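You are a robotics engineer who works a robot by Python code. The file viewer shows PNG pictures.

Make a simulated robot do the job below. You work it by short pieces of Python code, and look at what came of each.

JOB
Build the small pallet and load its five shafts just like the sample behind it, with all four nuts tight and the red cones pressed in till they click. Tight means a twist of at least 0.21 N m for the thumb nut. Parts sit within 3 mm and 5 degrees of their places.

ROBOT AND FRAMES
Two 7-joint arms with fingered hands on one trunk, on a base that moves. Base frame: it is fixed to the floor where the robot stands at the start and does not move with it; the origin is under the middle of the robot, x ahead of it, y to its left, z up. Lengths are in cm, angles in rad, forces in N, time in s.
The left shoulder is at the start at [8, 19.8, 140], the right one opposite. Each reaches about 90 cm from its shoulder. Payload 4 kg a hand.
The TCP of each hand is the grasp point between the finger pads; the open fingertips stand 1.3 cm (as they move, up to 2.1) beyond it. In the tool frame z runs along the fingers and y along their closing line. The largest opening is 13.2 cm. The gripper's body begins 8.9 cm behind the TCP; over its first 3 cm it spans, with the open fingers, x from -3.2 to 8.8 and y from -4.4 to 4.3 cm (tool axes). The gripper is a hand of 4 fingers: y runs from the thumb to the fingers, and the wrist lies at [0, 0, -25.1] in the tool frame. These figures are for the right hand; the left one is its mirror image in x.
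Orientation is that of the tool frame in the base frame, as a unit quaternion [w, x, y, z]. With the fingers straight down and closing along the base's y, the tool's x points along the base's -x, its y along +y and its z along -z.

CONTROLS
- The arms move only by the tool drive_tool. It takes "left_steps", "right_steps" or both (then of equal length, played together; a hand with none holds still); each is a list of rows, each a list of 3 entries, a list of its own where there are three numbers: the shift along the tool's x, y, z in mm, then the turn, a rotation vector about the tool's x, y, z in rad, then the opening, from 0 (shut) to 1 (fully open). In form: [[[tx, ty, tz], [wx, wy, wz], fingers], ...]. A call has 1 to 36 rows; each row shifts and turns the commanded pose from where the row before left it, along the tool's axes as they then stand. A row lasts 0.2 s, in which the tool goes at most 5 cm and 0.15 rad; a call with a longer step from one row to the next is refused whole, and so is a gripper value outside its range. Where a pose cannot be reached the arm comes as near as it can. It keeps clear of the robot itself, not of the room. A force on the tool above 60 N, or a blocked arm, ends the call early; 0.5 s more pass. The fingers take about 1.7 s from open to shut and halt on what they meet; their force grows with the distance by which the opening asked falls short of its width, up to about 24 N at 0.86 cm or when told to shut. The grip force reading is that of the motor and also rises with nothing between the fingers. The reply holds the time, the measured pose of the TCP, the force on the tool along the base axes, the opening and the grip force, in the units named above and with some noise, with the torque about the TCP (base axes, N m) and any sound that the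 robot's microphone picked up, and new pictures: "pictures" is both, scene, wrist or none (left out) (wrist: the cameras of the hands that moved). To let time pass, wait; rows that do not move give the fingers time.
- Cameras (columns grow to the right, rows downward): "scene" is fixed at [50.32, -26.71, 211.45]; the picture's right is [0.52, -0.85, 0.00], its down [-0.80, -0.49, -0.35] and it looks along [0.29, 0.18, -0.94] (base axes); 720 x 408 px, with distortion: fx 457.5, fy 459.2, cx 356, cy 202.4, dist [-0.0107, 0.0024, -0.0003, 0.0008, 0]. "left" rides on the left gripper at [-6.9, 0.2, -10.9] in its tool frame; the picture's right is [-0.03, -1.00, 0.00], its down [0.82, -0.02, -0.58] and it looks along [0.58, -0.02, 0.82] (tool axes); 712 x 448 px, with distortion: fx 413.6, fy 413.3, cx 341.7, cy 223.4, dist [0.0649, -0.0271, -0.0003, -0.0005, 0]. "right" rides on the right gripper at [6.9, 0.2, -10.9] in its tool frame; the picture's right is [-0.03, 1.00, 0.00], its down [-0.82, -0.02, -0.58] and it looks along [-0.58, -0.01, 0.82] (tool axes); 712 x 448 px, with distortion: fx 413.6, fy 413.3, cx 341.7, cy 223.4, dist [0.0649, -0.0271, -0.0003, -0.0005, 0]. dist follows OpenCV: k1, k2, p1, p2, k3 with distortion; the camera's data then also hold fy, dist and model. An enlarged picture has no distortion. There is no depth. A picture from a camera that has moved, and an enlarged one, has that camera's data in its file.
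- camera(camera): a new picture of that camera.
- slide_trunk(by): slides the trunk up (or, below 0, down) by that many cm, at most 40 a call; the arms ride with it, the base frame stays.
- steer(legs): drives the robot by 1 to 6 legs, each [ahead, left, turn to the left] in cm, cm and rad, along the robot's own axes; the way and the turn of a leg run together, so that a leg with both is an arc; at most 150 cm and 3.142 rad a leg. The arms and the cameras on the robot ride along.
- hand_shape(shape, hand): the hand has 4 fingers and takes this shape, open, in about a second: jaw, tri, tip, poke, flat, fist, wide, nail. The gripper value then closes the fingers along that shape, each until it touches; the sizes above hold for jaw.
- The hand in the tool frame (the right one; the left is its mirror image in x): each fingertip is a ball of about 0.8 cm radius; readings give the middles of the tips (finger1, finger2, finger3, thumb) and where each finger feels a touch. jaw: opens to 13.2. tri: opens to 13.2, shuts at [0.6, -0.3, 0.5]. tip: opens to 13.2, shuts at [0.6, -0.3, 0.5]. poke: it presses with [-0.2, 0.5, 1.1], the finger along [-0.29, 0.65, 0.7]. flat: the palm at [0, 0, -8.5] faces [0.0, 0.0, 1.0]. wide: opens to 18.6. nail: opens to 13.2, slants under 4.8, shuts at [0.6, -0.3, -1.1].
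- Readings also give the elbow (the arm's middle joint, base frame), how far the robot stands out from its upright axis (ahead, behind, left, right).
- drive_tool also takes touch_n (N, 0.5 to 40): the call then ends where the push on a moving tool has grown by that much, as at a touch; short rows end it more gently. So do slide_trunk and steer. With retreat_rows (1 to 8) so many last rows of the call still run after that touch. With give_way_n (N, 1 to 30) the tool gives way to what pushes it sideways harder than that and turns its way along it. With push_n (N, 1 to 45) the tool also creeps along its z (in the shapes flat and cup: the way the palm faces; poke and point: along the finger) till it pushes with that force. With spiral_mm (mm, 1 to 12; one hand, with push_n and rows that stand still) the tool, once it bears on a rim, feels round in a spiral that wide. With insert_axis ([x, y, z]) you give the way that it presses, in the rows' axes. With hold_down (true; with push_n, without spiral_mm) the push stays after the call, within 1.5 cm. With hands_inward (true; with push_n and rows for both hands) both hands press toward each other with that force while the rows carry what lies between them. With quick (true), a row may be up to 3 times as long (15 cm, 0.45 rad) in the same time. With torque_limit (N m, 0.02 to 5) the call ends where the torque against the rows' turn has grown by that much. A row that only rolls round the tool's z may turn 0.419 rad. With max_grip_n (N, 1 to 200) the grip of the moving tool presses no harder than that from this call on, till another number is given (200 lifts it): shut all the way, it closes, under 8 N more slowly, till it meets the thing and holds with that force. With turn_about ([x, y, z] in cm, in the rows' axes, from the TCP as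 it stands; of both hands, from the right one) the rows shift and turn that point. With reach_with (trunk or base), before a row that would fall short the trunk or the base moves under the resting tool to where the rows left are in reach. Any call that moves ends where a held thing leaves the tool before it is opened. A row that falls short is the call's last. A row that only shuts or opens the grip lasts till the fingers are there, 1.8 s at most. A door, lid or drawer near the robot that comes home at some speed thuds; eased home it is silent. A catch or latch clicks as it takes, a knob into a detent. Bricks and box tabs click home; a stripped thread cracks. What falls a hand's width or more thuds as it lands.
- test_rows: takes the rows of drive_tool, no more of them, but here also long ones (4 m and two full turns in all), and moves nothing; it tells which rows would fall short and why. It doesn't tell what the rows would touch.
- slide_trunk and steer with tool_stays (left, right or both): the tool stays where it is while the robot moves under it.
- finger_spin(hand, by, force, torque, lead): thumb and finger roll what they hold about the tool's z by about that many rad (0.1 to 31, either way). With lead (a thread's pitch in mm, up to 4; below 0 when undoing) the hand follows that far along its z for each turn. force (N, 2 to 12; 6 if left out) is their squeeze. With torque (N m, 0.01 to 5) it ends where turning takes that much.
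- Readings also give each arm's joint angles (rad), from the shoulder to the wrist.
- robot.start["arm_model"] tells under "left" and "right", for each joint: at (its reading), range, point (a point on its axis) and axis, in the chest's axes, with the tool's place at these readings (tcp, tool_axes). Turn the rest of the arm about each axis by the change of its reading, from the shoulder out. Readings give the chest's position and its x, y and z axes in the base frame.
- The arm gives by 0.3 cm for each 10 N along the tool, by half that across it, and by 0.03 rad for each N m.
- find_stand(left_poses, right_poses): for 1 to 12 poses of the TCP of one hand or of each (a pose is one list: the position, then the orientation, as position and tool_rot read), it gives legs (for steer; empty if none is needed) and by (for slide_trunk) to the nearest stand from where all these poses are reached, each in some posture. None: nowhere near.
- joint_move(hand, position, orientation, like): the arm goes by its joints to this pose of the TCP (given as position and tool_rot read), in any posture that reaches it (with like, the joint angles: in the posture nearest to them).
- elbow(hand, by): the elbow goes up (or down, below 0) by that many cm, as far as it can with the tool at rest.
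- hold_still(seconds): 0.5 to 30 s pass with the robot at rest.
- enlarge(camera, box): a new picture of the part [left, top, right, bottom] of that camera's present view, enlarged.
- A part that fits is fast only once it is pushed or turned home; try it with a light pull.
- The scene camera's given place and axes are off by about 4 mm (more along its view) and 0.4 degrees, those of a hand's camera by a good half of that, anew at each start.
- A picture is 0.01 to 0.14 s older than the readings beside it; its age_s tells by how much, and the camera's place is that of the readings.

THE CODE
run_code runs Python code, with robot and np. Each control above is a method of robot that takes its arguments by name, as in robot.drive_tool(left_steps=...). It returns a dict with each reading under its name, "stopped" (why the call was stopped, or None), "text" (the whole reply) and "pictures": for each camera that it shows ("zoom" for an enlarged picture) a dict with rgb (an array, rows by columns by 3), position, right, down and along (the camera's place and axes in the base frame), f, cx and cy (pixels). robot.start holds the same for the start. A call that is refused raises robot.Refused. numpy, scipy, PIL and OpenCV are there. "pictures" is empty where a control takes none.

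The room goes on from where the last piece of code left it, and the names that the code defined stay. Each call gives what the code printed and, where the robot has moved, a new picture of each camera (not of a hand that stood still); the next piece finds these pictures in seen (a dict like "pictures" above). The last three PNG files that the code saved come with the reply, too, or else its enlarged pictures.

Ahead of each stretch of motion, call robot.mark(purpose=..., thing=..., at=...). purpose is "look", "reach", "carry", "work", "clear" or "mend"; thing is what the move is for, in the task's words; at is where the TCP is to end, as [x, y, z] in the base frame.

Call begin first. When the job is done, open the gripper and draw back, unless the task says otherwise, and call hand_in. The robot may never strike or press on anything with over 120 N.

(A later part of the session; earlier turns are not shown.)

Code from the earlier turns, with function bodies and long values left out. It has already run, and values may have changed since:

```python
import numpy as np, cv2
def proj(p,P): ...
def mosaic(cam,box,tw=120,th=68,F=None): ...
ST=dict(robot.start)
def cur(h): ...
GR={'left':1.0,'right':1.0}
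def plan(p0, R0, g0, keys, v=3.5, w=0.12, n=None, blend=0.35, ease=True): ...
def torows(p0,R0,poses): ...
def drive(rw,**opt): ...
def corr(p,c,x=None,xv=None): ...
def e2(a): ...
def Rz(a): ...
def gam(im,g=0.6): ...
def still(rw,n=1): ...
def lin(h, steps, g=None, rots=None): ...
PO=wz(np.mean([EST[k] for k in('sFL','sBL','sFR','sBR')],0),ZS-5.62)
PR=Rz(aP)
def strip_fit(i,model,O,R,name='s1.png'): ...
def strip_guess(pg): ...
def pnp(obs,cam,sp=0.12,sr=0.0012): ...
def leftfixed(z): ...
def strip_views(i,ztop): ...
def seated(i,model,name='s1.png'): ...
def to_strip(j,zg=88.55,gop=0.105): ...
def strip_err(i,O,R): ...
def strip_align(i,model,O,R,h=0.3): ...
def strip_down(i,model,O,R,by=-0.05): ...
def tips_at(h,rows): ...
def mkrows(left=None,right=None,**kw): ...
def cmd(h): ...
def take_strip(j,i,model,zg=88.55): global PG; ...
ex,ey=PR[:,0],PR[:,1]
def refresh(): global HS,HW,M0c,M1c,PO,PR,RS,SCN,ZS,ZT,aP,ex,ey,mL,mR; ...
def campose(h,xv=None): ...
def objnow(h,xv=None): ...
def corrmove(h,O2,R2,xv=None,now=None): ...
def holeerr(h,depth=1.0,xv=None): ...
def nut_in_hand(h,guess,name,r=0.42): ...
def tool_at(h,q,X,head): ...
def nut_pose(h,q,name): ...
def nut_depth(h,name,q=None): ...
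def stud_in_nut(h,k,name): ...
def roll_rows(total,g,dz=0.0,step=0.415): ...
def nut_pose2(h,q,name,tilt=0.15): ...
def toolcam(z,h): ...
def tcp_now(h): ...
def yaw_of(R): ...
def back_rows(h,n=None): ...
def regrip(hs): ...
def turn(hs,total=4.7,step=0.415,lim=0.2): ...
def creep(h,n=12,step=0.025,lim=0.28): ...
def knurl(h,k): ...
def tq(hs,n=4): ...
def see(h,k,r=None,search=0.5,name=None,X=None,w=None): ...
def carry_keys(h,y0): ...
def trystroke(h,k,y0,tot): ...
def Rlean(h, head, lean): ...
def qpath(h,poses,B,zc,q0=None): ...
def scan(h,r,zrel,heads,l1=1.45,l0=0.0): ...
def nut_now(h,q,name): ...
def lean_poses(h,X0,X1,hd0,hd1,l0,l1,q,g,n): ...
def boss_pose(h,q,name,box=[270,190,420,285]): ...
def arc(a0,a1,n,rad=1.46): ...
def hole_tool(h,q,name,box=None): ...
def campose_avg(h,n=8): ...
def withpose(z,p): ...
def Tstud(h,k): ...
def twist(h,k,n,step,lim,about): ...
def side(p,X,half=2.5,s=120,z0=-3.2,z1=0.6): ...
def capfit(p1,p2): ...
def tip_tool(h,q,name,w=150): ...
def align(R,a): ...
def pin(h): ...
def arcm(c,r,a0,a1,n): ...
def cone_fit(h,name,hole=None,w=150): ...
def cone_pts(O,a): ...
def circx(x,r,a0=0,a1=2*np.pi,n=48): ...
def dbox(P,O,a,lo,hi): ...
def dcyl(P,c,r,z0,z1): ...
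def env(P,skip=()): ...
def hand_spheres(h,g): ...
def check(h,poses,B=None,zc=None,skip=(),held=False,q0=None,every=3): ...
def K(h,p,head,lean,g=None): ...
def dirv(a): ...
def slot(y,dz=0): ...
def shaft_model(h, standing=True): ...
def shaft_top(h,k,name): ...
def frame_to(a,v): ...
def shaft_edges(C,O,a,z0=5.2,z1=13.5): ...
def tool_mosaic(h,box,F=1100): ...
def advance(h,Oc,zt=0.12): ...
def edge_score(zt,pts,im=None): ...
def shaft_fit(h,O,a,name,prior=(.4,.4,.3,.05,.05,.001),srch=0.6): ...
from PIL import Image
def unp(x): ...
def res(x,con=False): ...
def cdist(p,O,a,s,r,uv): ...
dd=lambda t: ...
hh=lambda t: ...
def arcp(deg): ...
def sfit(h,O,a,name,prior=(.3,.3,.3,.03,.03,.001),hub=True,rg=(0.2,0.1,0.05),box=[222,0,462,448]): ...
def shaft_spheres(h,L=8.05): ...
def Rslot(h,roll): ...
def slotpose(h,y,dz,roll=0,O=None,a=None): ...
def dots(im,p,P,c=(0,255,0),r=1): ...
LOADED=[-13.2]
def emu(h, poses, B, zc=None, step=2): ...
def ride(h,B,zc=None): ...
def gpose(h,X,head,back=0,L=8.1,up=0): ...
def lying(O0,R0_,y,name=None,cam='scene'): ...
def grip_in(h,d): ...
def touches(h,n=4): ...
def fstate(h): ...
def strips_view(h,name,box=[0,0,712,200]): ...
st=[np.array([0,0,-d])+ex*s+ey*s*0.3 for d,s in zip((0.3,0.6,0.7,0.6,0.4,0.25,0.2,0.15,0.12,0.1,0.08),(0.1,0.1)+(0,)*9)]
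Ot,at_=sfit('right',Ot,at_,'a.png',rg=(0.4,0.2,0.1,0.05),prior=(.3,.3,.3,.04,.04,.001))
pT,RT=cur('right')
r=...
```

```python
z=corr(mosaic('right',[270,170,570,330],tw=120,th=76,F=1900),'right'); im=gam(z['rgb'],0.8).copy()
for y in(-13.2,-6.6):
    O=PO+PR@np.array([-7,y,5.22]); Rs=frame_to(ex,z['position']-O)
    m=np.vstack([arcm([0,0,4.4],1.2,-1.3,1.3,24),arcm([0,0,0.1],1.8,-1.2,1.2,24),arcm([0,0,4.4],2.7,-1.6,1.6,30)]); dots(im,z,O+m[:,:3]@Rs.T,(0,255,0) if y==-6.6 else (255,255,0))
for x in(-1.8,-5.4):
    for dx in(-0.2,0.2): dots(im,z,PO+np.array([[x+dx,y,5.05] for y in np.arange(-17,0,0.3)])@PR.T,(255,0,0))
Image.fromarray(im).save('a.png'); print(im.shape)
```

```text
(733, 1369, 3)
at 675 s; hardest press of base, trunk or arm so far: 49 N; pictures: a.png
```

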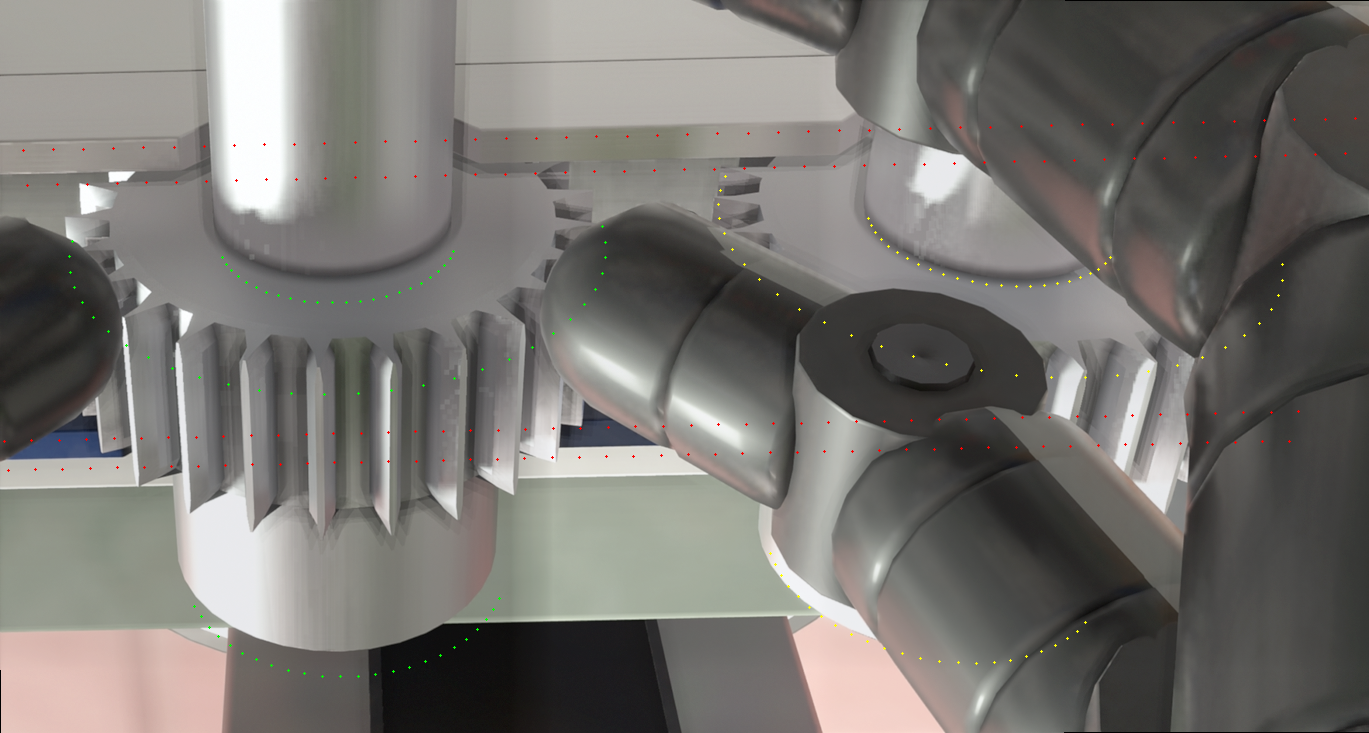

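```python
robot.mark(purpose='mend',thing='shaft',at=[65.1,-9.15,93.45])
dn=[np.array([0,0,-d])-ex*s-ey*s*0.05 for d,s in((0.5,0.1),(0.9,0.15),(0.9,0.15),(0.6,0.15),(0.33,0.1))]+[-ex*0.1]*6
rw=lin('right',dn,g=0.15); r=drive(still(rw,2),touch_n=5)
def gear_off(h,ys,name):
    pT,RT=cur(h); z=corr(mosaic(h,[220,230,620,448] if h=='right' else [70,230,620,448],tw=150,th=95,F=1400),h); im=gam(z['rgb'],0.8).copy()
    for y in ys:
        O=PO+PR@np.array([-7,y,5.22]); Rs=frame_to(ex,z['position']-O)
        m=np.vstack([arcm([0,0,4.4],1.2,-1.3,1.3,24),arcm([0,0,0.1],1.8,-1.2,1.2,24)]); dots(im,z,O+m[:,:3]@Rs.T,(0,255,0))
    for x in(-1.8,-5.4):
        for dx in(-0.2,0.2): dots(im,z,PO+np.array([[x+dx,y,5.05] for y in np.arange(-17,17,0.3)])@PR.T,(255,0,0))
    Image.fromarray(im).save(name); q=proj(z,[O+Rs@[1.8,0,0],O+Rs@[1.8,0,1],O+Rs@[1.2,0,4.4],O+Rs@[1.2,0,5.4]]); print('px/cm hub, base',(q[0]-q[1])[1].round(1),(q[2]-q[3])[1].round(1))
gear_off('right',(-13.2,-6.6),'a.png')
```

```text
stopped: None | t 678.4
  right [65.14 -9.07 93.49] yaw 0.0602 z [ 0.068   0.     -0.9977] F [2.4, 1.0, -1.5] T [0.03, 0.01, -0.02] gap 2.08 grip 0.2 q [-0.663, 0.136, 1.143, 0.494, 2.365, 2.128, -1.705]
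  > left_mean force: [-0.17, 0.09, 0.28]
  > right_mean force: [2.88, -0.09, -0.34]
  > right_touch: [-, [-2.5, 1.84, 0.32], [-2.5, -2.0, 0.3], -]
  > right joints allow a turn about the tool's z of: [5.061, -1.396]
  > hardest press of base, trunk or arm so far: 49 N
  > stops so far: 1
px/cm hub, base 59.4 78.5
at 678 s; hardest press of base, trunk or arm so far: 49 N; pictures: scene, right, a.png
```

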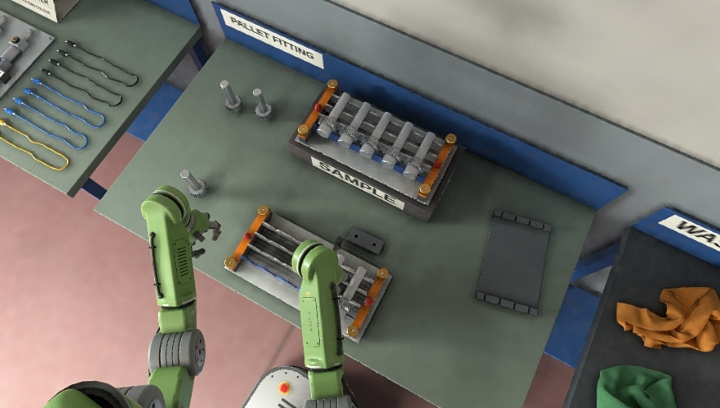

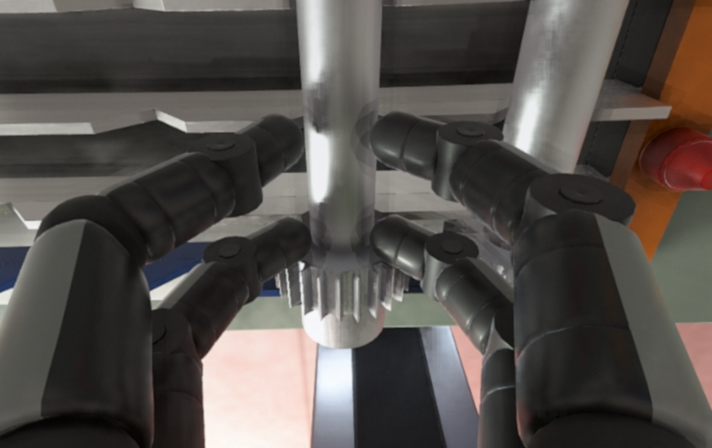

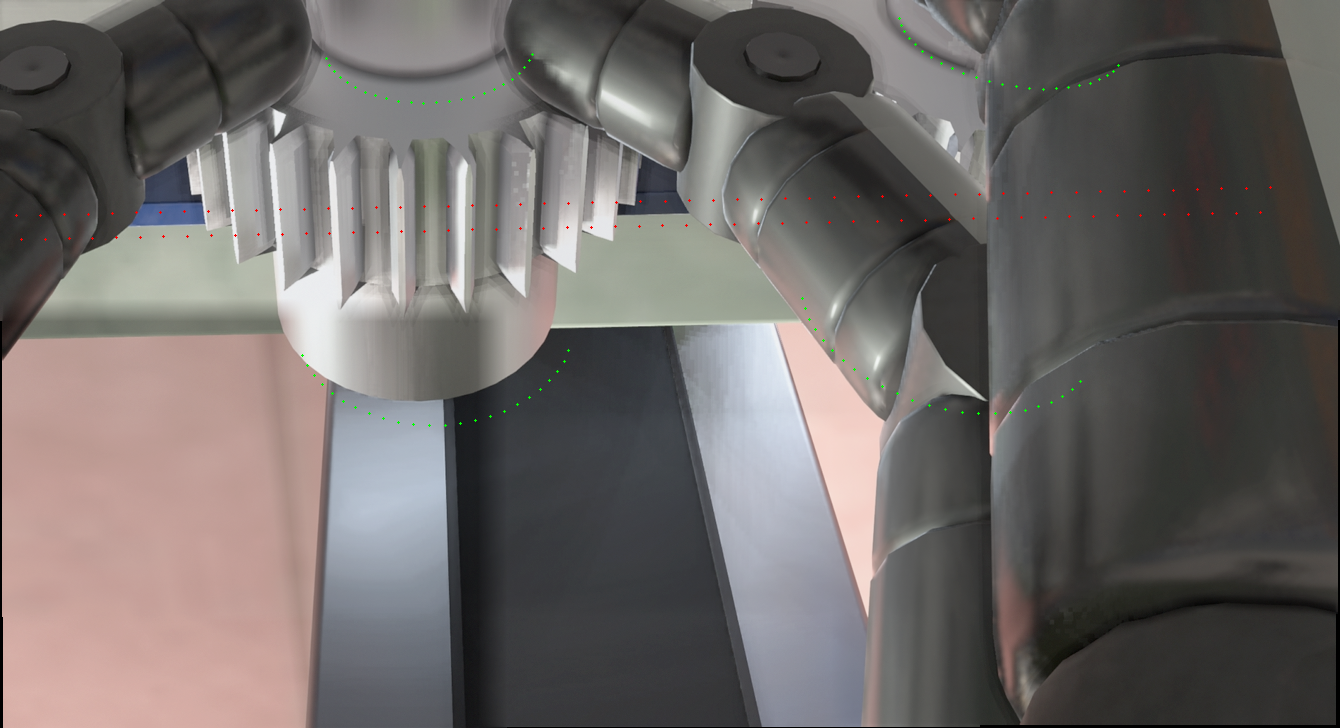

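```python
r=drive(still(lin('right',[-ex*0.1]*3),2))
gear_off('right',(-13.2,-6.6),'a.png')
```

```text
stopped: None | t 679.7
  right [64.86 -9.   93.4 ] yaw 0.0602 z [ 7.000e-02  1.000e-04 -9.975e-01] F [3.5, 0.5, -1.3] T [-0.01, -0.01, -0.03] gap 2.11 grip 0.1 q [-0.668, 0.124, 1.154, 0.499, 2.361, 2.131, -1.705]
  > left_mean force: [-0.47, -0.01, 0.11]
  > right_mean force: [3.13, 0.66, -0.95]
  > right_touch: [-, [-2.46, 2.03, 0.25], [-2.51, -1.91, 0.3], -]
  > right joints allow a turn about the tool's z of: [5.061, -1.396]
  > hardest press of base, trunk or arm so far: 49 N
  > stops so far: 1
px/cm hub, base 60.6 80.3
at 680 s; hardest press of base, trunk or arm so far: 49 N; pictures: scene, a.png
```

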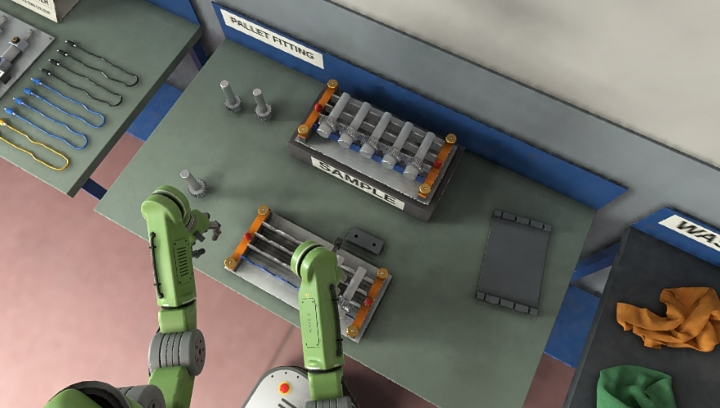

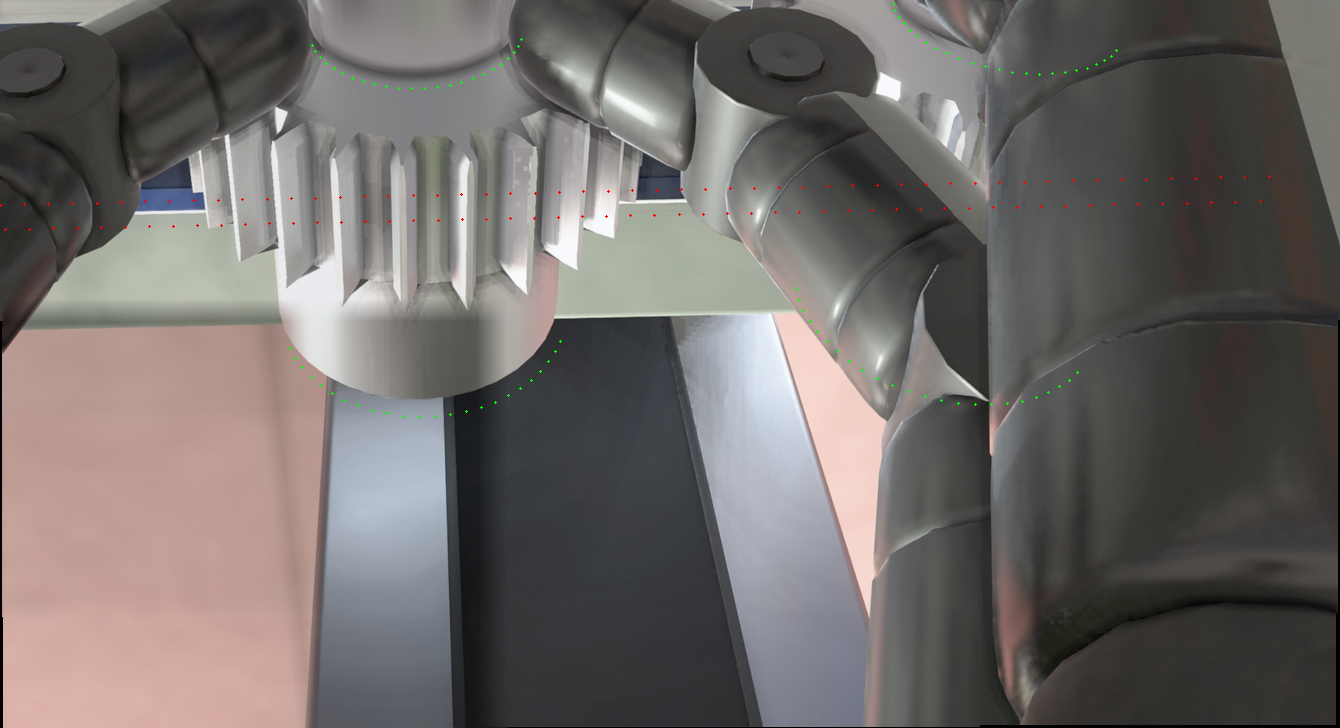

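```python
LOADED=[-13.2,-6.6]; STAND=['h3','h4','h5']
X3=see('scene','h3'); X3=np.array([X3[0],X3[1],85.05])
def gpose(h,X,head,back=0,L=8.1,up=0,pitch=0.035,zt=0.36): R=Rlean(h,head,np.pi/2+pitch); return X+[0,0,L+up]-R[:,2]*(zt+back),R
Bn=ST['robot x, y, heading']; OL=np.array([8.08,0,-0.2]); aL=np.array([-1,0,0.05])
for hd in(0.75,0.85,0.95):
    print('==',hd)
    p0,R0=cmd('left'); pg,Rg=gpose('left',X3,hd); pb,_=gpose('left',X3,hd,2.6)
    k1=[K('left',[56.5,28.5,97],1.35,0.55,0.3),K('left',[60,31.5,97],1.2,1.15,0.34),K('left',pb-dirv(hd)*2.0+[0,0,0.8],hd+0.1,1.5,0.34),(pb,Rg,0.34)]
    a1=plan(p0,R0,0.22,k1,v=3,w=0.11); q=check('left',a1,every=5)
    a2=plan(pb,Rg,0.34,[(pg,Rg,0.24)],v=1); q=check('left',a2,q0=q,skip=('h3',),every=40)
    pe,Re=slotpose('left',13.2,3.5,0.18,O=OL,a=aL)
    k2=[(pg+[0,0,1.0],Rg,None),K('left',[66,36,96.5],hd+0.25,1.3),K('left',[64.5,32.5,96.5],1.1,0.8),K('left',[65,27,97.3],0.8,0.35),(pe+[0.3,6,2.8],Rlean('left',0.3,0.12),None),(pe+[0,0.6,1.4],Re,None),(pe,Re,None)]
    a3=plan(pg,Rg,0,k2,v=2.2,w=0.08); check('left',a3,q0=q,skip=('h3',),held=True,every=5)
    emu('left',a1+a2+a3,Bn); print(len(a1),len(a2),len(a3))
```

```text
scene h3 [67.75 37.42 99.07] [-0.06 -0.05  0.  ] 1.175
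== 0.75
left n 19 ik err 0.001 max dq 0.70 {'table': (2.1, 18, 26), 'pallet': (0.7, 16, 23), 'h3': (1.2, 18, 5)}
    0 [ 0.64 -0.22  1.1   1.16  1.97  2.69 -1.91] 0.0
    5 [ 0.5  -0.31  0.86  1.57  1.99  2.17 -1.61] 0.0
    10 [ 0.37 -0.37  0.55  1.73  1.96  1.42 -1.11] 0.0
    15 [ 0.54 -0.27  0.21  1.63  1.79  0.43 -0.41] 0.0
    18 [ 0.67  0.01 -0.21  1.62  0.36  0.22  1.1 ] 0.001
left n 5 ik err 0.001 max dq 0.03 {'table': (1.8, 4, 26), 'pallet': (0.2, 4, 26)}
    0 [ 0.67  0.02 -0.21  1.61  0.35  0.22  1.11] 0.0
    4 [ 0.68  0.09 -0.21  1.54  0.32  0.22  1.14] 0.0
left n 32 ik err 0.001 max dq 0.79 {'table': (-0.1, 0, 26), 'pallet': (-0.1, 31, 27)}
    0 [ 0.68  0.08 -0.2   1.57  0.37  0.2   1.11] 0.001
    5 [ 0.51 -0.2   0.34  1.58  2.09  0.7  -0.85] 0.0
    10 [ 0.48 -0.21  0.57  1.59  2.24  1.37 -1.35] 0.0
    15 [ 0.51 -0.14  0.75  1.48  2.28  1.89 -1.8 ] 0.0
    20 [ 0.52 -0.09  0.92  1.28  2.24  2.29 -2.25] 0.0
    25 [ 0.41 -0.14  1.12  1.1   2.14  2.53 -2.65] 0.0
    30 [ 0.17 -0.23  1.18  1.06  1.97  2.51 -2.75] 0.001
    31 [ 0.16 -0.23  1.16  1.07  1.98  2.49 -2.72] 0.0
   test: ['every row is in reach'] rows-> 
19 5 32
== 0.85
left n 18 ik err 0.001 max dq 0.35 {'table': (1.7, 17, 26), 'pallet': (-1.0, 15, 23), 'h3': (1.2, 17, 5)}
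    0 [ 0.64 -0.22  1.1   1.16  1.97  2.69 -1.91] 0.0
    5 [ 0.49 -0.31  0.85  1.58  1.99  2.15 -1.6 ] 0.0
    10 [ 0.37 -0.36  0.54  1.73  1.95  1.38 -1.08] 0.0
    15 [ 0.51 -0.17  0.11  1.56  1.4   0.48 -0.05] 0.0
    17 [ 0.58 -0.05 -0.05  1.52  0.89  0.37  0.51] 0.0
left n 5 ik err 0.001 max dq 0.03 {'table': (1.7, 2, 26), 'pallet': (-2.3, 4, 26)}
    0 [ 0.59 -0.04 -0.05  1.52  0.89  0.37  0.51] 0.0
    4 [ 0.6   0.03 -0.06  1.45  0.85  0.36  0.56] 0.0
left n 32 ik err 0.001 max dq 0.38 {'table': (-0.1, 0, 26), 'pallet': (-2.1, 0, 36)}
    0 [ 0.6   0.02 -0.05  1.47  0.91  0.34  0.5 ] 0.0
    5 [ 0.45 -0.18  0.38  1.5   1.89  0.84 -0.73] 0.0
    10 [ 0.46 -0.22  0.63  1.54  2.2   1.38 -1.32] 0.0
    15 [ 0.51 -0.17  0.82  1.43  2.29  1.87 -1.79] 0.0
    20 [ 0.52 -0.12  0.98  1.23  2.26  2.26 -2.23] 0.0
    25 [ 0.41 -0.16  1.17  1.06  2.17  2.5  -2.62] 0.0
    30 [ 0.17 -0.25  1.23  1.01  1.99  2.47 -2.72] 0.001
    31 [ 0.16 -0.25  1.21  1.03  2.01  2.46 -2.69] 0.0
   test: ['every row is in reach'] rows-> 
18 5 32
== 0.95
left n 18 ik err 0.001 max dq 0.28 {'table': (1.6, 17, 26), 'pallet': (-3.1, 17, 26), 'h3': (1.2, 17, 5)}
    0 [ 0.64 -0.22  1.1   1.16  1.97  2.69 -1.91] 0.0
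    5 [ 0.5  -0.31  0.86  1.57  1.99  2.17 -1.61] 0.0
    10 [ 0.37 -0.37  0.56  1.73  1.97  1.42 -1.11] 0.0
    15 [ 0.43 -0.14  0.15  1.49  1.35  0.69 -0.1 ] 0.0
    17 [ 0.5  -0.07  0.05  1.44  1.05  0.57  0.26] 0.0
left n 5 ik err 0.001 max dq 0.03 {'table': (1.6, 0, 26), 'pallet': (-4.6, 4, 26)}
    0 [ 0.5  -0.06  0.04  1.43  1.05  0.56  0.26] 0.0
    4 [0.53 0.01 0.03 1.37 1.02 0.53 0.31] 0.0
left n 32 ik err 0.001 max dq 0.26 {'table': (-0.1, 0, 26), 'pallet': (-4.1, 0, 36)}
    0 [ 0.53 -0.    0.05  1.39  1.07  0.52  0.26] 0.0
    5 [ 0.4  -0.12  0.36  1.46  1.75  1.   -0.67] 0.0
    10 [ 0.45 -0.19  0.59  1.54  2.15  1.41 -1.29] 0.0
    15 [ 0.51 -0.16  0.78  1.46  2.29  1.88 -1.79] 0.0
    20 [ 0.52 -0.1   0.95  1.26  2.25  2.27 -2.24] 0.0
    25 [ 0.41 -0.15  1.14  1.08  2.15  2.51 -2.64] 0.0
    30 [ 0.17 -0.24  1.2   1.04  1.98  2.49 -2.73] 0.001
    31 [ 0.16 -0.24  1.18  1.05  1.99  2.47 -2.71] 0.0
   test: ['every row is in reach'] rows-> 
18 5 32
at 680 s; hardest press of base, trunk or arm so far: 49 N; pictures: scene, 1913_zoom.png
```

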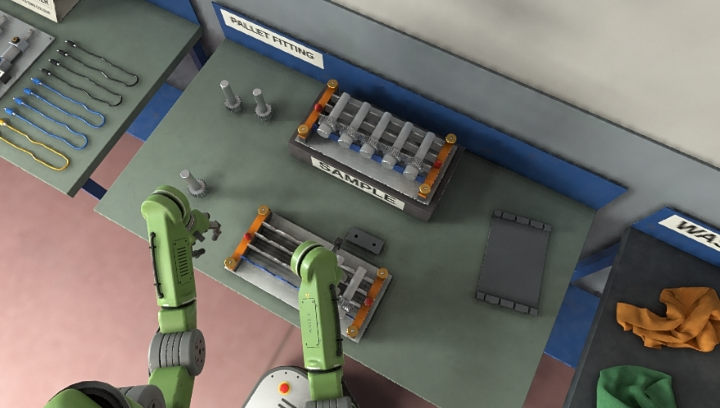

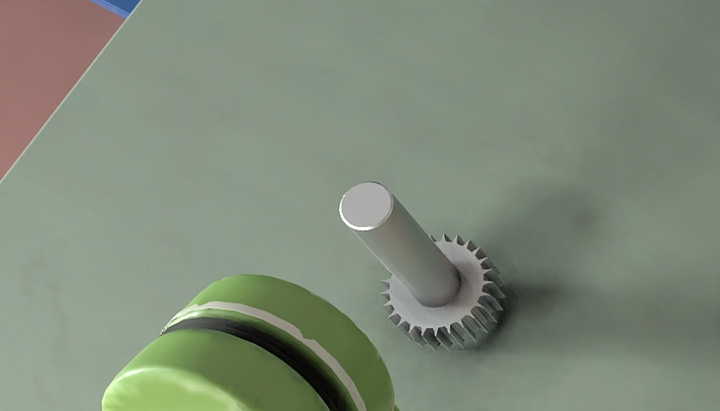

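```python
X4=see('scene','h4'); X4[2]=85.05; X5=see('scene','h5'); X5[2]=85.05
def tryB(B,hd3,hd4,hd5,zc=134.4,ev=60):
    global STAND,LOADED
    print('=====',B,hd3,hd4,hd5); STAND=['h3','h4','h5']; LOADED=[-13.2,-6.6]
    p0,R0=ride('left',B,zc); pg,Rg=gpose('left',X3,hd3); pb,_=gpose('left',X3,hd3,2.6)
    k1=[K('left',[58.5,44,97],1.15,0.55,0.3),K('left',[60,38.5,96.5],0.85,1.15,0.34),K('left',pb-dirv(hd3)*2.0+[0,0,0.8],hd3+0.1,1.5,0.34),(pb,Rg,0.34)]
    a1=plan(p0,R0,0.22,k1,v=3,w=0.11)+plan(pb,Rg,0.34,[(pg,Rg,0.24)],v=1); q=check('left',a1,B=B,zc=zc,skip=('h3',),every=ev)
    pe,Re=slotpose('left',13.2,3.5,0.18,O=OL,a=aL); STAND=['h4','h5']
    k2=[(pg+[0,0,1.0],Rg,None),K('left',[68.5,36.5,96.5],hd3+0.1,1.3),K('left',[69,32.5,96.5],0.5,0.8),K('left',[68,26,97.3],0.3,0.35),(pe+[0.3,5,2.8],Rlean('left',0.12,0.12),None),(pe+[0,0.6,1.4],Re,None),(pe,Re,None)]
    a2=plan(pg,Rg,0,k2,v=2.2,w=0.08); q=check('left',a2,B=B,zc=zc,q0=q,held=True,every=ev); emu('left',a1+a2,B,zc); allp=a1+a2
    for X,hd,k,y in((X4,hd4,'h4',6.6),(X5,hd5,'h5',0)):
        LOADED=LOADED+[13.2 if y else 6.6]
        pg,Rg=gpose('left',X,hd); pb,_=gpose('left',X,hd,2.6)
        k1=[(pe+[0,1,3],Re,0.25),K('left',[74,25,99],0.4,0.45,0.3),K('left',pb-dirv(hd)*9+[0,0,3],hd+0.25,1.15,0.34),K('left',pb-dirv(hd)*2.5+[0,0,0.8],hd+0.08,1.5,0.34),(pb,Rg,0.34)]
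        a1=plan(pe,Re,0.22,k1,v=3,w=0.11)+plan(pb,Rg,0.34,[(pg,Rg,0.24)],v=1); q=check('left',a1,B=B,zc=zc,q0=q,skip=(k,),every=ev); STAND=[s for s in STAND if s!=k]
        pe,Re=slotpose('left',y,3.5,0,O=OL,a=aL)
        k2=[(pg+[0,0,1.0],Rg,None),K('left',X+[-6,-0.5,11],hd+0.2,1.3),K('left',[82,35,96.5],0.5,0.8),K('left',[73,26,97.8],0.3,0.35),K('left',[67.5,13,99.3],0.1,0.12),(pe+[0.2,3,4.0],Re,None),(pe+[0,0.3,1.4],Re,None),(pe,Re,None)]
        a2=plan(pg,Rg,0,k2,v=2.2,w=0.08); q=check('left',a2,B=B,zc=zc,q0=q,held=True,every=ev)
        emu('left',allp[::4]+a1+a2,B,zc); allp=allp[:1]+allp[5:len(allp)//3:3]+a2[-8:]
    STAND=['h3','h4','h5']; LOADED=[-13.2,-6.6]
tryB((19,6,0),0.5,0.5,0.35)
tryB((21,11,0),0.45,0.42,0.22)
```

```text
.8, 23, 26)}
    0 [ 0.63 -0.25  1.11  1.17  1.97  2.69 -1.92] 0.0
    23 [-0.03 -0.49  0.11  1.72  0.97  0.68  0.3 ] 0.0
left n 28 ik err 0.001 max dq 0.25 {'table': (-0.1, 0, 26), 'pallet': (-0.1, 27, 27)}
    0 [-0.03 -0.5   0.13  1.74  1.    0.67  0.27] 0.001
    27 [-0.49 -0.25  1.28  0.9   1.89  2.6  -2.16] 0.0
   test: ['left hand would fall short: row 30, 31, 32, 33, 34, 35, 36 (row 30: the arm would meet the other arm; short by 0.7 cm and 0.035 rad; no clear posture reaches the last pose from here; it does with the base -7.1 cm ahead and 7.1 to the left and the trunk moved by -15.0; with reach_with the robot looks for a place from which the rows are in reach)'] rows-> [np.int64(0), np.int64(1), np.int64(3), np.int64(4), np.int64(6), np.int64(7), np.int64(9), np.int64(10), np.int64(12), np.int64(13), np.int64(15), np.int64(16), np.int64(17), np.int64(19), np.int64(20), np.int64(22), np.int64(23), np.int64(25), np.int64(26), np.int64(28), np.int64(29), np.int64(31), np.int64(32), np.int64(34), np.int64(35), np.int64(36), np.int64(38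), np.int64(39), np.int64(41), np.int64(42), np.int64(44), np.int64(45), np.int64(47), np.int64(48), np.int64(50), np.int64(51)]
left n 26 ik err 0.001 max dq 0.40 {'table': (1.6, 20, 26), 'pallet': (2.3, 0, 5), 'h5': (2.0, 25, 8), 'slot13': (0.9, 0, 5)}
    0 [-0.48 -0.27  1.32  0.88  1.86  2.62 -2.19] 0.001
    25 [ 0.16  0.6  -0.16  0.75  0.56  0.61  0.76] 0.001
left n 32 ik err 0.001 max dq 0.40 {'table': (-0.1, 0, 26), 'pallet': (-0.1, 31, 27), 'h5': (2.7, 0, 8), 'slot13': (1.0, 29, 27)}
    0 [ 0.16  0.57 -0.14  0.8   0.61  0.58  0.72] 0.0
    31 [-0.53 -0.12  1.08  1.04  2.09  2.55 -2.02] 0.0
   test: ['left hand would fall short: row 7, 8, 9, 10, 11, 12, 13, 14, 15, 16, 17, 18, 19, 20, 21, 22, 23, 24, 25, 26, 27, 28, 29, 30, 31, 32, 33, 34, 35, 36 (row 7: the arm would meet the other arm; short by 12.5 cm and 0.384 rad; the last pose is in reach with the trunk moved by -10.0 cm; with reach_with the robot looks for a place from which the rows are in reach)'] rows-> [np.int64(0), np.int64(2), np.int64(4), np.int64(6), np.int64(8), np.int64(10), np.int64(12), np.int64(14), np.int64(16), np.int64(18), np.int64(20), np.int64(22), np.int64(24), np.int64(26), np.int64(28), np.int64(30), np.int64(32), np.int64(34), np.int64(36), np.int64(38), np.int64(40), np.int64(42), np.int64(44), np.int64(46), np.int64(48), np.int64(50), np.int64(52), np.int64(54), np.int64(56), np.int64(58), np.int64(60), np.int64(62), np.int64(64), np.int64(66), np.int64(68), np.int64(70)]
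left n 27 ik err 0.001 max dq 0.42 {'table': (1.6, 21, 26), 'plinth': (3.9, 18, 8), 'pallet': (1.5, 19, 26), 'slot13': (1.8, 0, 0), 'slot7': (1.4, 0, 5)}
    0 [-0.52 -0.14  1.12  1.03  2.06  2.58 -2.05] 0.001
    26 [ 0.03  0.65 -0.19  0.71  0.5   0.62  0.81] 0.001
left n 34 ik err 0.001 max dq 0.43 {'table': (-0.1, 0, 26), 'pallet': (-0.1, 33, 27), 'slot-7': (1.1, 33, 27), 'slot13': (1.5, 23, 34), 'slot7': (1.0, 31, 27)}
    0 [ 0.03  0.61 -0.17  0.77  0.56  0.58  0.77] 0.0
    33 [-0.65  0.12  0.83  1.05  2.07  2.57 -1.91] 0.0
   test: ['left hand would fall short: row 2, 3, 4, 5, 6, 7, 8, 9, 10, 11, 12, 13, 14, 15, 16, 17, 18, 19, 20, 21, 22, 23, 24, 25, 26, 27, 28, 29, 30, 31, 32, 33, 34, 35, 36 (row 2: the arm would meet the other arm; short by 17.7 cm and 0.559 rad; the last pose is in reach with the trunk moved by -10.0 cm; with reach_with the robot looks for a place from which the rows are in reach)'] rows-> [np.int64(0), np.int64(2), np.int64(4), np.int64(5), np.int64(7), np.int64(9), np.int64(11), np.int64(13), np.int64(15), np.int64(16), np.int64(18), np.int64(20), np.int64(22), np.int64(24), np.int64(26), np.int64(27), np.int64(29), np.int64(31), np.int64(33), np.int64(35), np.int64(37), np.int64(38), np.int64(40), np.int64(42), np.int64(44), np.int64(46), np.int64(48), np.int64(49), np.int64(51), np.int64(53), np.int64(55), np.int64(57), np.int64(59), np.int64(60), np.int64(62), np.int64(64)]
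===== (21, 11, 0) 0.45 0.42 0.22
left n 25 ik err 0.001 max dq 0.17 {'table': (3.1, 24, 26)}
    0 [ 0.62 -0.26  1.12  1.18  1.97  2.7  -1.92] 0.0
    24 [-0.27 -0.59  0.2   1.7   1.01  0.9   0.17] 0.0
left n 27 ik err 0.001 max dq 0.20 {'table': (-0.1, 0, 26), 'pallet': (-0.1, 26, 27)}
    0 [-0.27 -0.6   0.22  1.72  1.03  0.89  0.15] 0.001
    26 [-0.62 -0.21  1.27  0.86  1.87  2.63 -2.05] 0.0
   test: ['left hand would fall short: row 29, 30, 31, 32, 33, 34, 35, 36 (row 29: the arm would meet the other arm; short by 0.5 cm and 0.035 rad; no clear posture reaches the last pose from here; it does with the base 0.0 cm ahead and 10.0 to the left and the trunk moved by -15.0; with reach_with the robot looks for a place from which the rows are in reach)'] rows-> [np.int64(0), np.int64(1), np.int64(3), np.int64(4), np.int64(6), np.int64(7), np.int64(9), np.int64(10), np.int64(12), np.int64(13), np.int64(15), np.int64(16), np.int64(17), np.int64(19), np.int64(20), np.int64(22), np.int64(23), np.int64(25), np.int64(26), np.int64(28), np.int64(29), np.int64(31), np.int64(32), np.int64(34), np.int64(35), np.int64(36), np.int64(38), np.int64(39), np.int64(41), np.int64(42), np.int64(44), np.int64(45), np.int64(47), np.int64(48), np.int64(50), np.int64(51)]
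left n 25 ik err 0.001 max dq 0.38 {'table': (1.6, 19, 26), 'pallet': (2.4, 0, 5), 'h5': (2.4, 24, 7), 'slot13': (1.0, 0, 5)}
    0 [-0.61 -0.23  1.32  0.84  1.85  2.65 -2.08] 0.001
    24 [ 0.1   0.41 -0.1   0.98  0.68  0.51  0.67] 0.0
left n 32 ik err 0.001 max dq 0.39 {'table': (-0.1, 0, 26), 'pallet': (-0.1, 31, 27), 'h5': (3.1, 0, 8), 'slot13': (1.0, 29, 27)}
    0 [ 0.1   0.39 -0.08  1.01  0.73  0.49  0.62] 0.0
    31 [-0.65 -0.07  1.05  1.    2.09  2.54 -1.88] 0.0
   test: ['left hand would fall short: row 7, 8, 9, 10, 11, 12, 13, 14, 15, 16, 17, 18, 19, 20, 21, 22, 23, 24, 25, 26, 27, 28, 29, 30, 31, 32, 33, 34, 35, 36 (row 7: the arm would meet the other arm; short by 14.5 cm and 0.471 rad; the last pose is in reach with the trunk moved by -10.0 cm; with reach_with the robot looks for a place from which the rows are in reach)'] rows-> [np.int64(0), np.int64(2), np.int64(4), np.int64(6), np.int64(8), np.int64(10), np.int64(12), np.int64(14), np.int64(16), np.int64(18), np.int64(20), np.int64(22), np.int64(24), np.int64(26), np.int64(28), np.int64(30), np.int64(32), np.int64(34), np.int64(35), np.int64(37), np.int64(39), np.int64(41), np.int64(43), np.int64(45), np.int64(47), np.int64(49), np.int64(51), np.int64(53), np.int64(55), np.int64(57), np.int64(59), np.int64(61), np.int64(63), np.int64(65), np.int64(67), np.int64(69)]
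left n 27 ik err 0.001 max dq 0.47 {'table': (1.6, 21, 26), 'pallet': (2.7, 0, 0), 'slot13': (1.8, 0, 0), 'slot7': (1.4, 0, 5)}
    0 [-0.65 -0.09  1.09  0.99  2.07  2.57 -1.92] 0.001
    26 [-0.01  0.49 -0.18  0.97  0.5   0.46  0.87] 0.001
left n 35 ik err 0.001 max dq 0.51 {'table': (-0.1, 0, 26), 'pallet': (-0.1, 34, 27), 'slot-7': (1.1, 34, 27), 'slot13': (1.5, 24, 34), 'slot7': (1.0, 32, 27)}
    0 [-0.01  0.47 -0.17  1.    0.55  0.44  0.83] 0.0
    34 [-0.75  0.21  0.74  1.03  2.08  2.55 -1.79] 0.0
   test: ['left hand would fall short: row 2, 3, 4, 5, 6, 7, 8, 9, 10, 11, 12, 13, 14, 15, 16, 17, 18, 19, 20, 21, 22, 23, 24, 25, 26, 27, 28, 29, 30, 31, 32, 33, 34, 35, 36 (row 2: the arm would meet the other arm; short by 21.8 cm and 0.628 rad; the last pose is in reach with the trunk moved by -10.0 cm; with reach_with the robot looks for a place from which the rows are in reach)'] rows-> [np.int64(0), np.int64(2), np.int64(4), np.int64(6), np.int64(7), np.int64(9), np.int64(11), np.int64(13), np.int64(15), np.int64(17), np.int64(19), np.int64(20), np.int64(22), np.int64(24), np.int64(26), np.int64(28), np.int64(30), np.int64(32), np.int64(33), np.int64(35), np.int64(37), np.int64(39), np.int64(41), np.int64(43), np.int64(45), np.int64(46), np.int64(48), np.int64(50), np.int64(52), np.int64(54), np.int64(56), np.int64(58), np.int64(59), np.int64(61), np.int64(63), np.int64(65)]
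at 680 s; hardest press of base, trunk or arm so far: 49 N; pictures: scene, 1921_zoom.png, 1922_zoom.png
```

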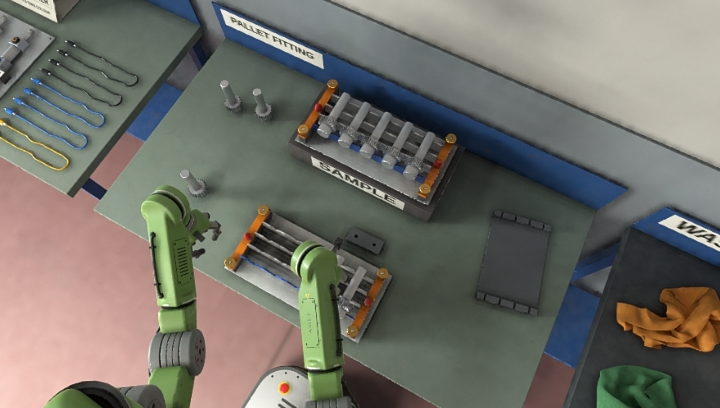

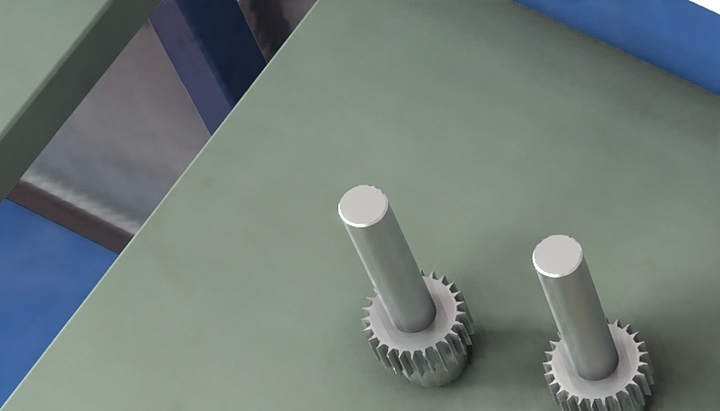

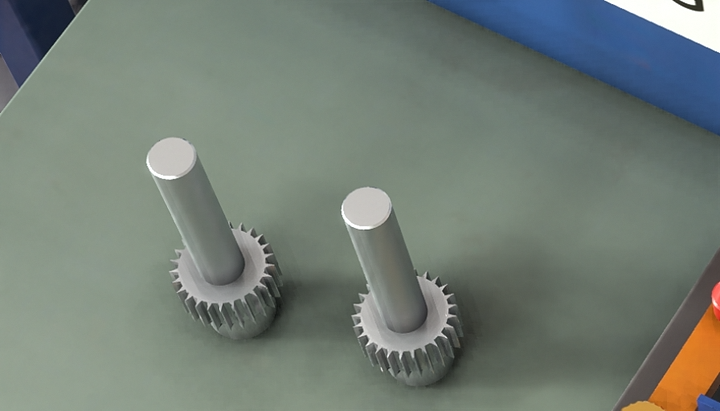

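```python
def emu(h,poses,B,zc=None):
    b=np.array(ST['robot x, y, heading']); dz=0 if zc is None else ST['chest position'][2]-zc
    D=Rz(b[2]-B[2]); ps=[(D@(np.array(p)-[B[0],B[1],0])+[b[0],b[1],dz],D@R,g) for p,R,g in poses]
    n=len(ps); idx=sorted(set(int(i) for i in np.linspace(0,n-1,min(36,n)).round())); p0,R0=cmd(h)
    t=robot.test_rows(**{h+'_steps':torows(p0,R0,[ps[i] for i in idx])})['text']
    print('   test:',[l[:330] for l in t.split('\n') if 'fingertips' not in l], n); return 'every row' in t
p0,R0=cmd('right')
kr=[(p0+ex*0.45+[0,0,0.5],R0,0.2),(p0+ex*0.8+[0,0,5.5],R0,0.25),K('right',[60,-25,99.5],-0.15,0.1,0.3),K('right',[49,-57,99],-0.6,0.1,0.3)]
kl=[K('left',[54.5,17,97.5],1.25,0.4,0.28),K('left',[53,10,97.5],0.95,0.9,0.34)]
N=22
ar=plan(p0,R0,GR['right'],kr[:2],v=1.6,n=5,ease=True)+plan(kr[1][0],R0,0.25,kr[2:],n=N-5); al=plan(*cmd('left'),GR['left'],kl,n=N)
check('right',ar,every=40); check('left',al,every=40)
rw={'right_steps':torows(p0,R0,ar),'left_steps':torows(*cmd('left'),al)}
print(robot.test_rows(**rw)['text'], max(np.linalg.norm(r_[0]) for r_ in rw['right_steps'])); print([a[0].round(1) for a in ar[:6]])
```

```text
right n 22 ik err 0.001 max dq 0.16 {'pallet': (0.5, 0, 10), 'slot-13': (-0.0, 0, 11), 'slot-7': (-0.6, 0, 10)}
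    0 [-0.66  0.16  1.13  0.48  2.37  2.12 -1.72] 0.001
    21 [ 0.58 -0.98  1.64  1.38  2.15  2.51 -2.55] 0.0
left n 22 ik err 0.000 max dq 0.07 {'pallet': (2.8, 5, 5)}
    0 [ 0.63 -0.24  1.12  1.14  1.97  2.71 -1.93] 0.0
    21 [-0.29 -0.8   0.66  2.09  1.7   1.9  -1.11] 0.0
right hand would fall short: row 18, 19, 20, 21, 22 (row 18: the arm would meet the robot's body; short by 3.4 cm and 0.052 rad; the last pose is in reach with the trunk moved by 5.0 cm; with reach_with the robot looks for a place from which the rows are in reach)
left fingertips at the last pose, as now bent (base frame): [[52.1, 12.5, 98.6], [50.7, 10.8, 95.8], [54.5, 8.1, 95.8], [55.8, 9.9, 98.6]]
right fingertips at the last pose, as now bent (base frame): [[49.5, -59.4, 98.7], [46.5, -57.5, 98.4], [48.6, -54.5, 98.4], [51.5, -56.6, 98.7]] 33.793286299186974
[array([65.2, -9.1, 93.9]), array([65.3, -9.1, 95.1]), array([65.5, -9.1, 97. ]), array([65.5, -9.1, 98.3]), array([65.6, -9.1, 98.9]), array([ 65.2, -10.2,  98.9])]
at 680 s; hardest press of base, trunk or arm so far: 49 N; pictures: scene
```

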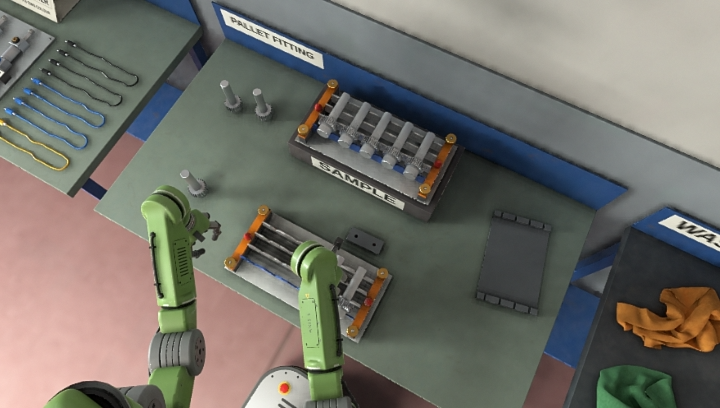

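```python
for P,hd,ln in(([55,-62,96.5],-0.7,0.25),([57,-63,97],-0.8,0.45)):
    kr=[(p0+ex*0.45+[0,0,0.5],R0,0.2),(p0+ex*0.8+[0,0,5.0],R0,0.25),K('right',[63,-26,98.3],-0.2,0.15,0.3),K('right',P,hd,ln,0.3)]
    N=23
    ar=plan(p0,R0,GR['right'],kr[:2],v=1.6,n=5,ease=True)+plan(kr[1][0],R0,0.25,kr[2:],n=N-5); al=plan(*cmd('left'),GR['left'],kl,n=N)
    check('right',ar[4:],every=40)
    rw={'right_steps':torows(p0,R0,ar),'left_steps':torows(*cmd('left'),al)}
    t=robot.test_rows(**rw)['text']; print(t, max(np.linalg.norm(r_[0]) for r_ in rw['right_steps']))
    if 'every row' in t: break
```

```text
right n 19 ik err 0.001 max dq 0.14 {'pallet': (4.7, 6, 15), 'slot-13': (2.5, 4, 15), 'slot-7': (2.7, 2, 15)}
    0 [-0.65  0.2   1.22  0.43  2.3   2.24 -1.8 ] 0.0
    18 [ 0.59 -0.79  1.58  1.16  2.4   2.1  -2.19] 0.001
every row is in reach
left fingertips at the last pose, as now bent (base frame): [[52.1, 12.5, 98.6], [50.7, 10.8, 95.8], [54.4, 8.1, 95.8], [55.7, 9.9, 98.6]]
right fingertips at the last pose, as now bent (base frame): [[55.4, -64.5, 96.5], [52.6, -62.3, 95.6], [54.9, -59.6, 95.6], [57.6, -61.8, 96.5]] 33.751676216735326
at 680 s; hardest press of base, trunk or arm so far: 49 N; pictures: scene
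```

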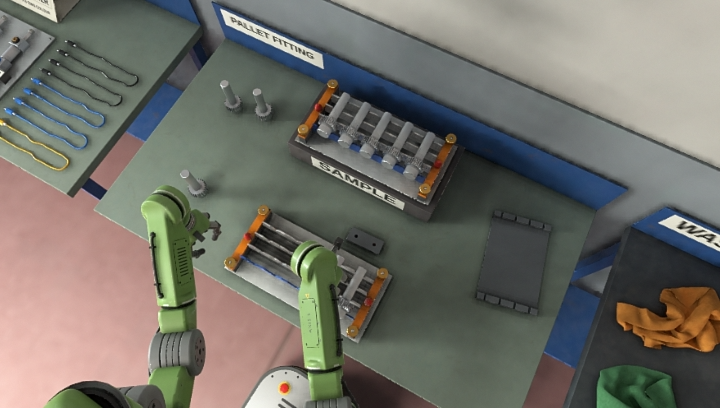

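```python
robot.mark(purpose='clear',thing='shaft',at=[55,-62,96.5])
r=drive(rw)
Image.fromarray(np.vstack([lying(PO,PR,-13.2),lying(PO,PR,-6.6)])).save('a.png')
```

```text
stopped: stopped in row 14 (left hand): the arm was blocked (arm near the robot's body); the commanded pose is now the measured one | t 682.8
  right [ 62.4  -28.44  98.33] yaw -0.2330 z [ 0.1519 -0.0399 -0.9876] F [0.0, -0.8, 0.2] T [-0.01, 0.02, 0.01] gap 3.92 grip 0.2 q [-0.344, -0.559, 1.592, 0.955, 2.175, 2.354, -1.902]
  left [54.33 16.14 97.43] yaw -1.9312 z [ 0.1623  0.422  -0.8919] F [0.2, -0.5, 0.1] T [-0.03, 0.0, 0.0] gap 3.8 grip 0.1 q [0.222, -0.675, 1.07, 1.742, 1.885, 2.318, -1.6]
  > left joints allow a turn about the tool's z of: [0.175, -5.061]
  > right joints allow a turn about the tool's z of: [5.236, -1.047]
  > hardest press of base, trunk or arm so far: 49 N
  > stops so far: 2
  > stopped in row 14 (left hand): the arm was blocked (arm near the robot's body); the commanded pose is now the measured one
y -13.2 centre [ 1.000e-02 -1.317e+01  5.220e+00] axis [ 1.    -0.013 -0.001]
y -6.6 centre [-0.04 -6.58  5.22] axis [ 1.    -0.013 -0.002]
at 683 s; hardest press of base, trunk or arm so far: 49 N; pictures: scene, right, left, a.png
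```

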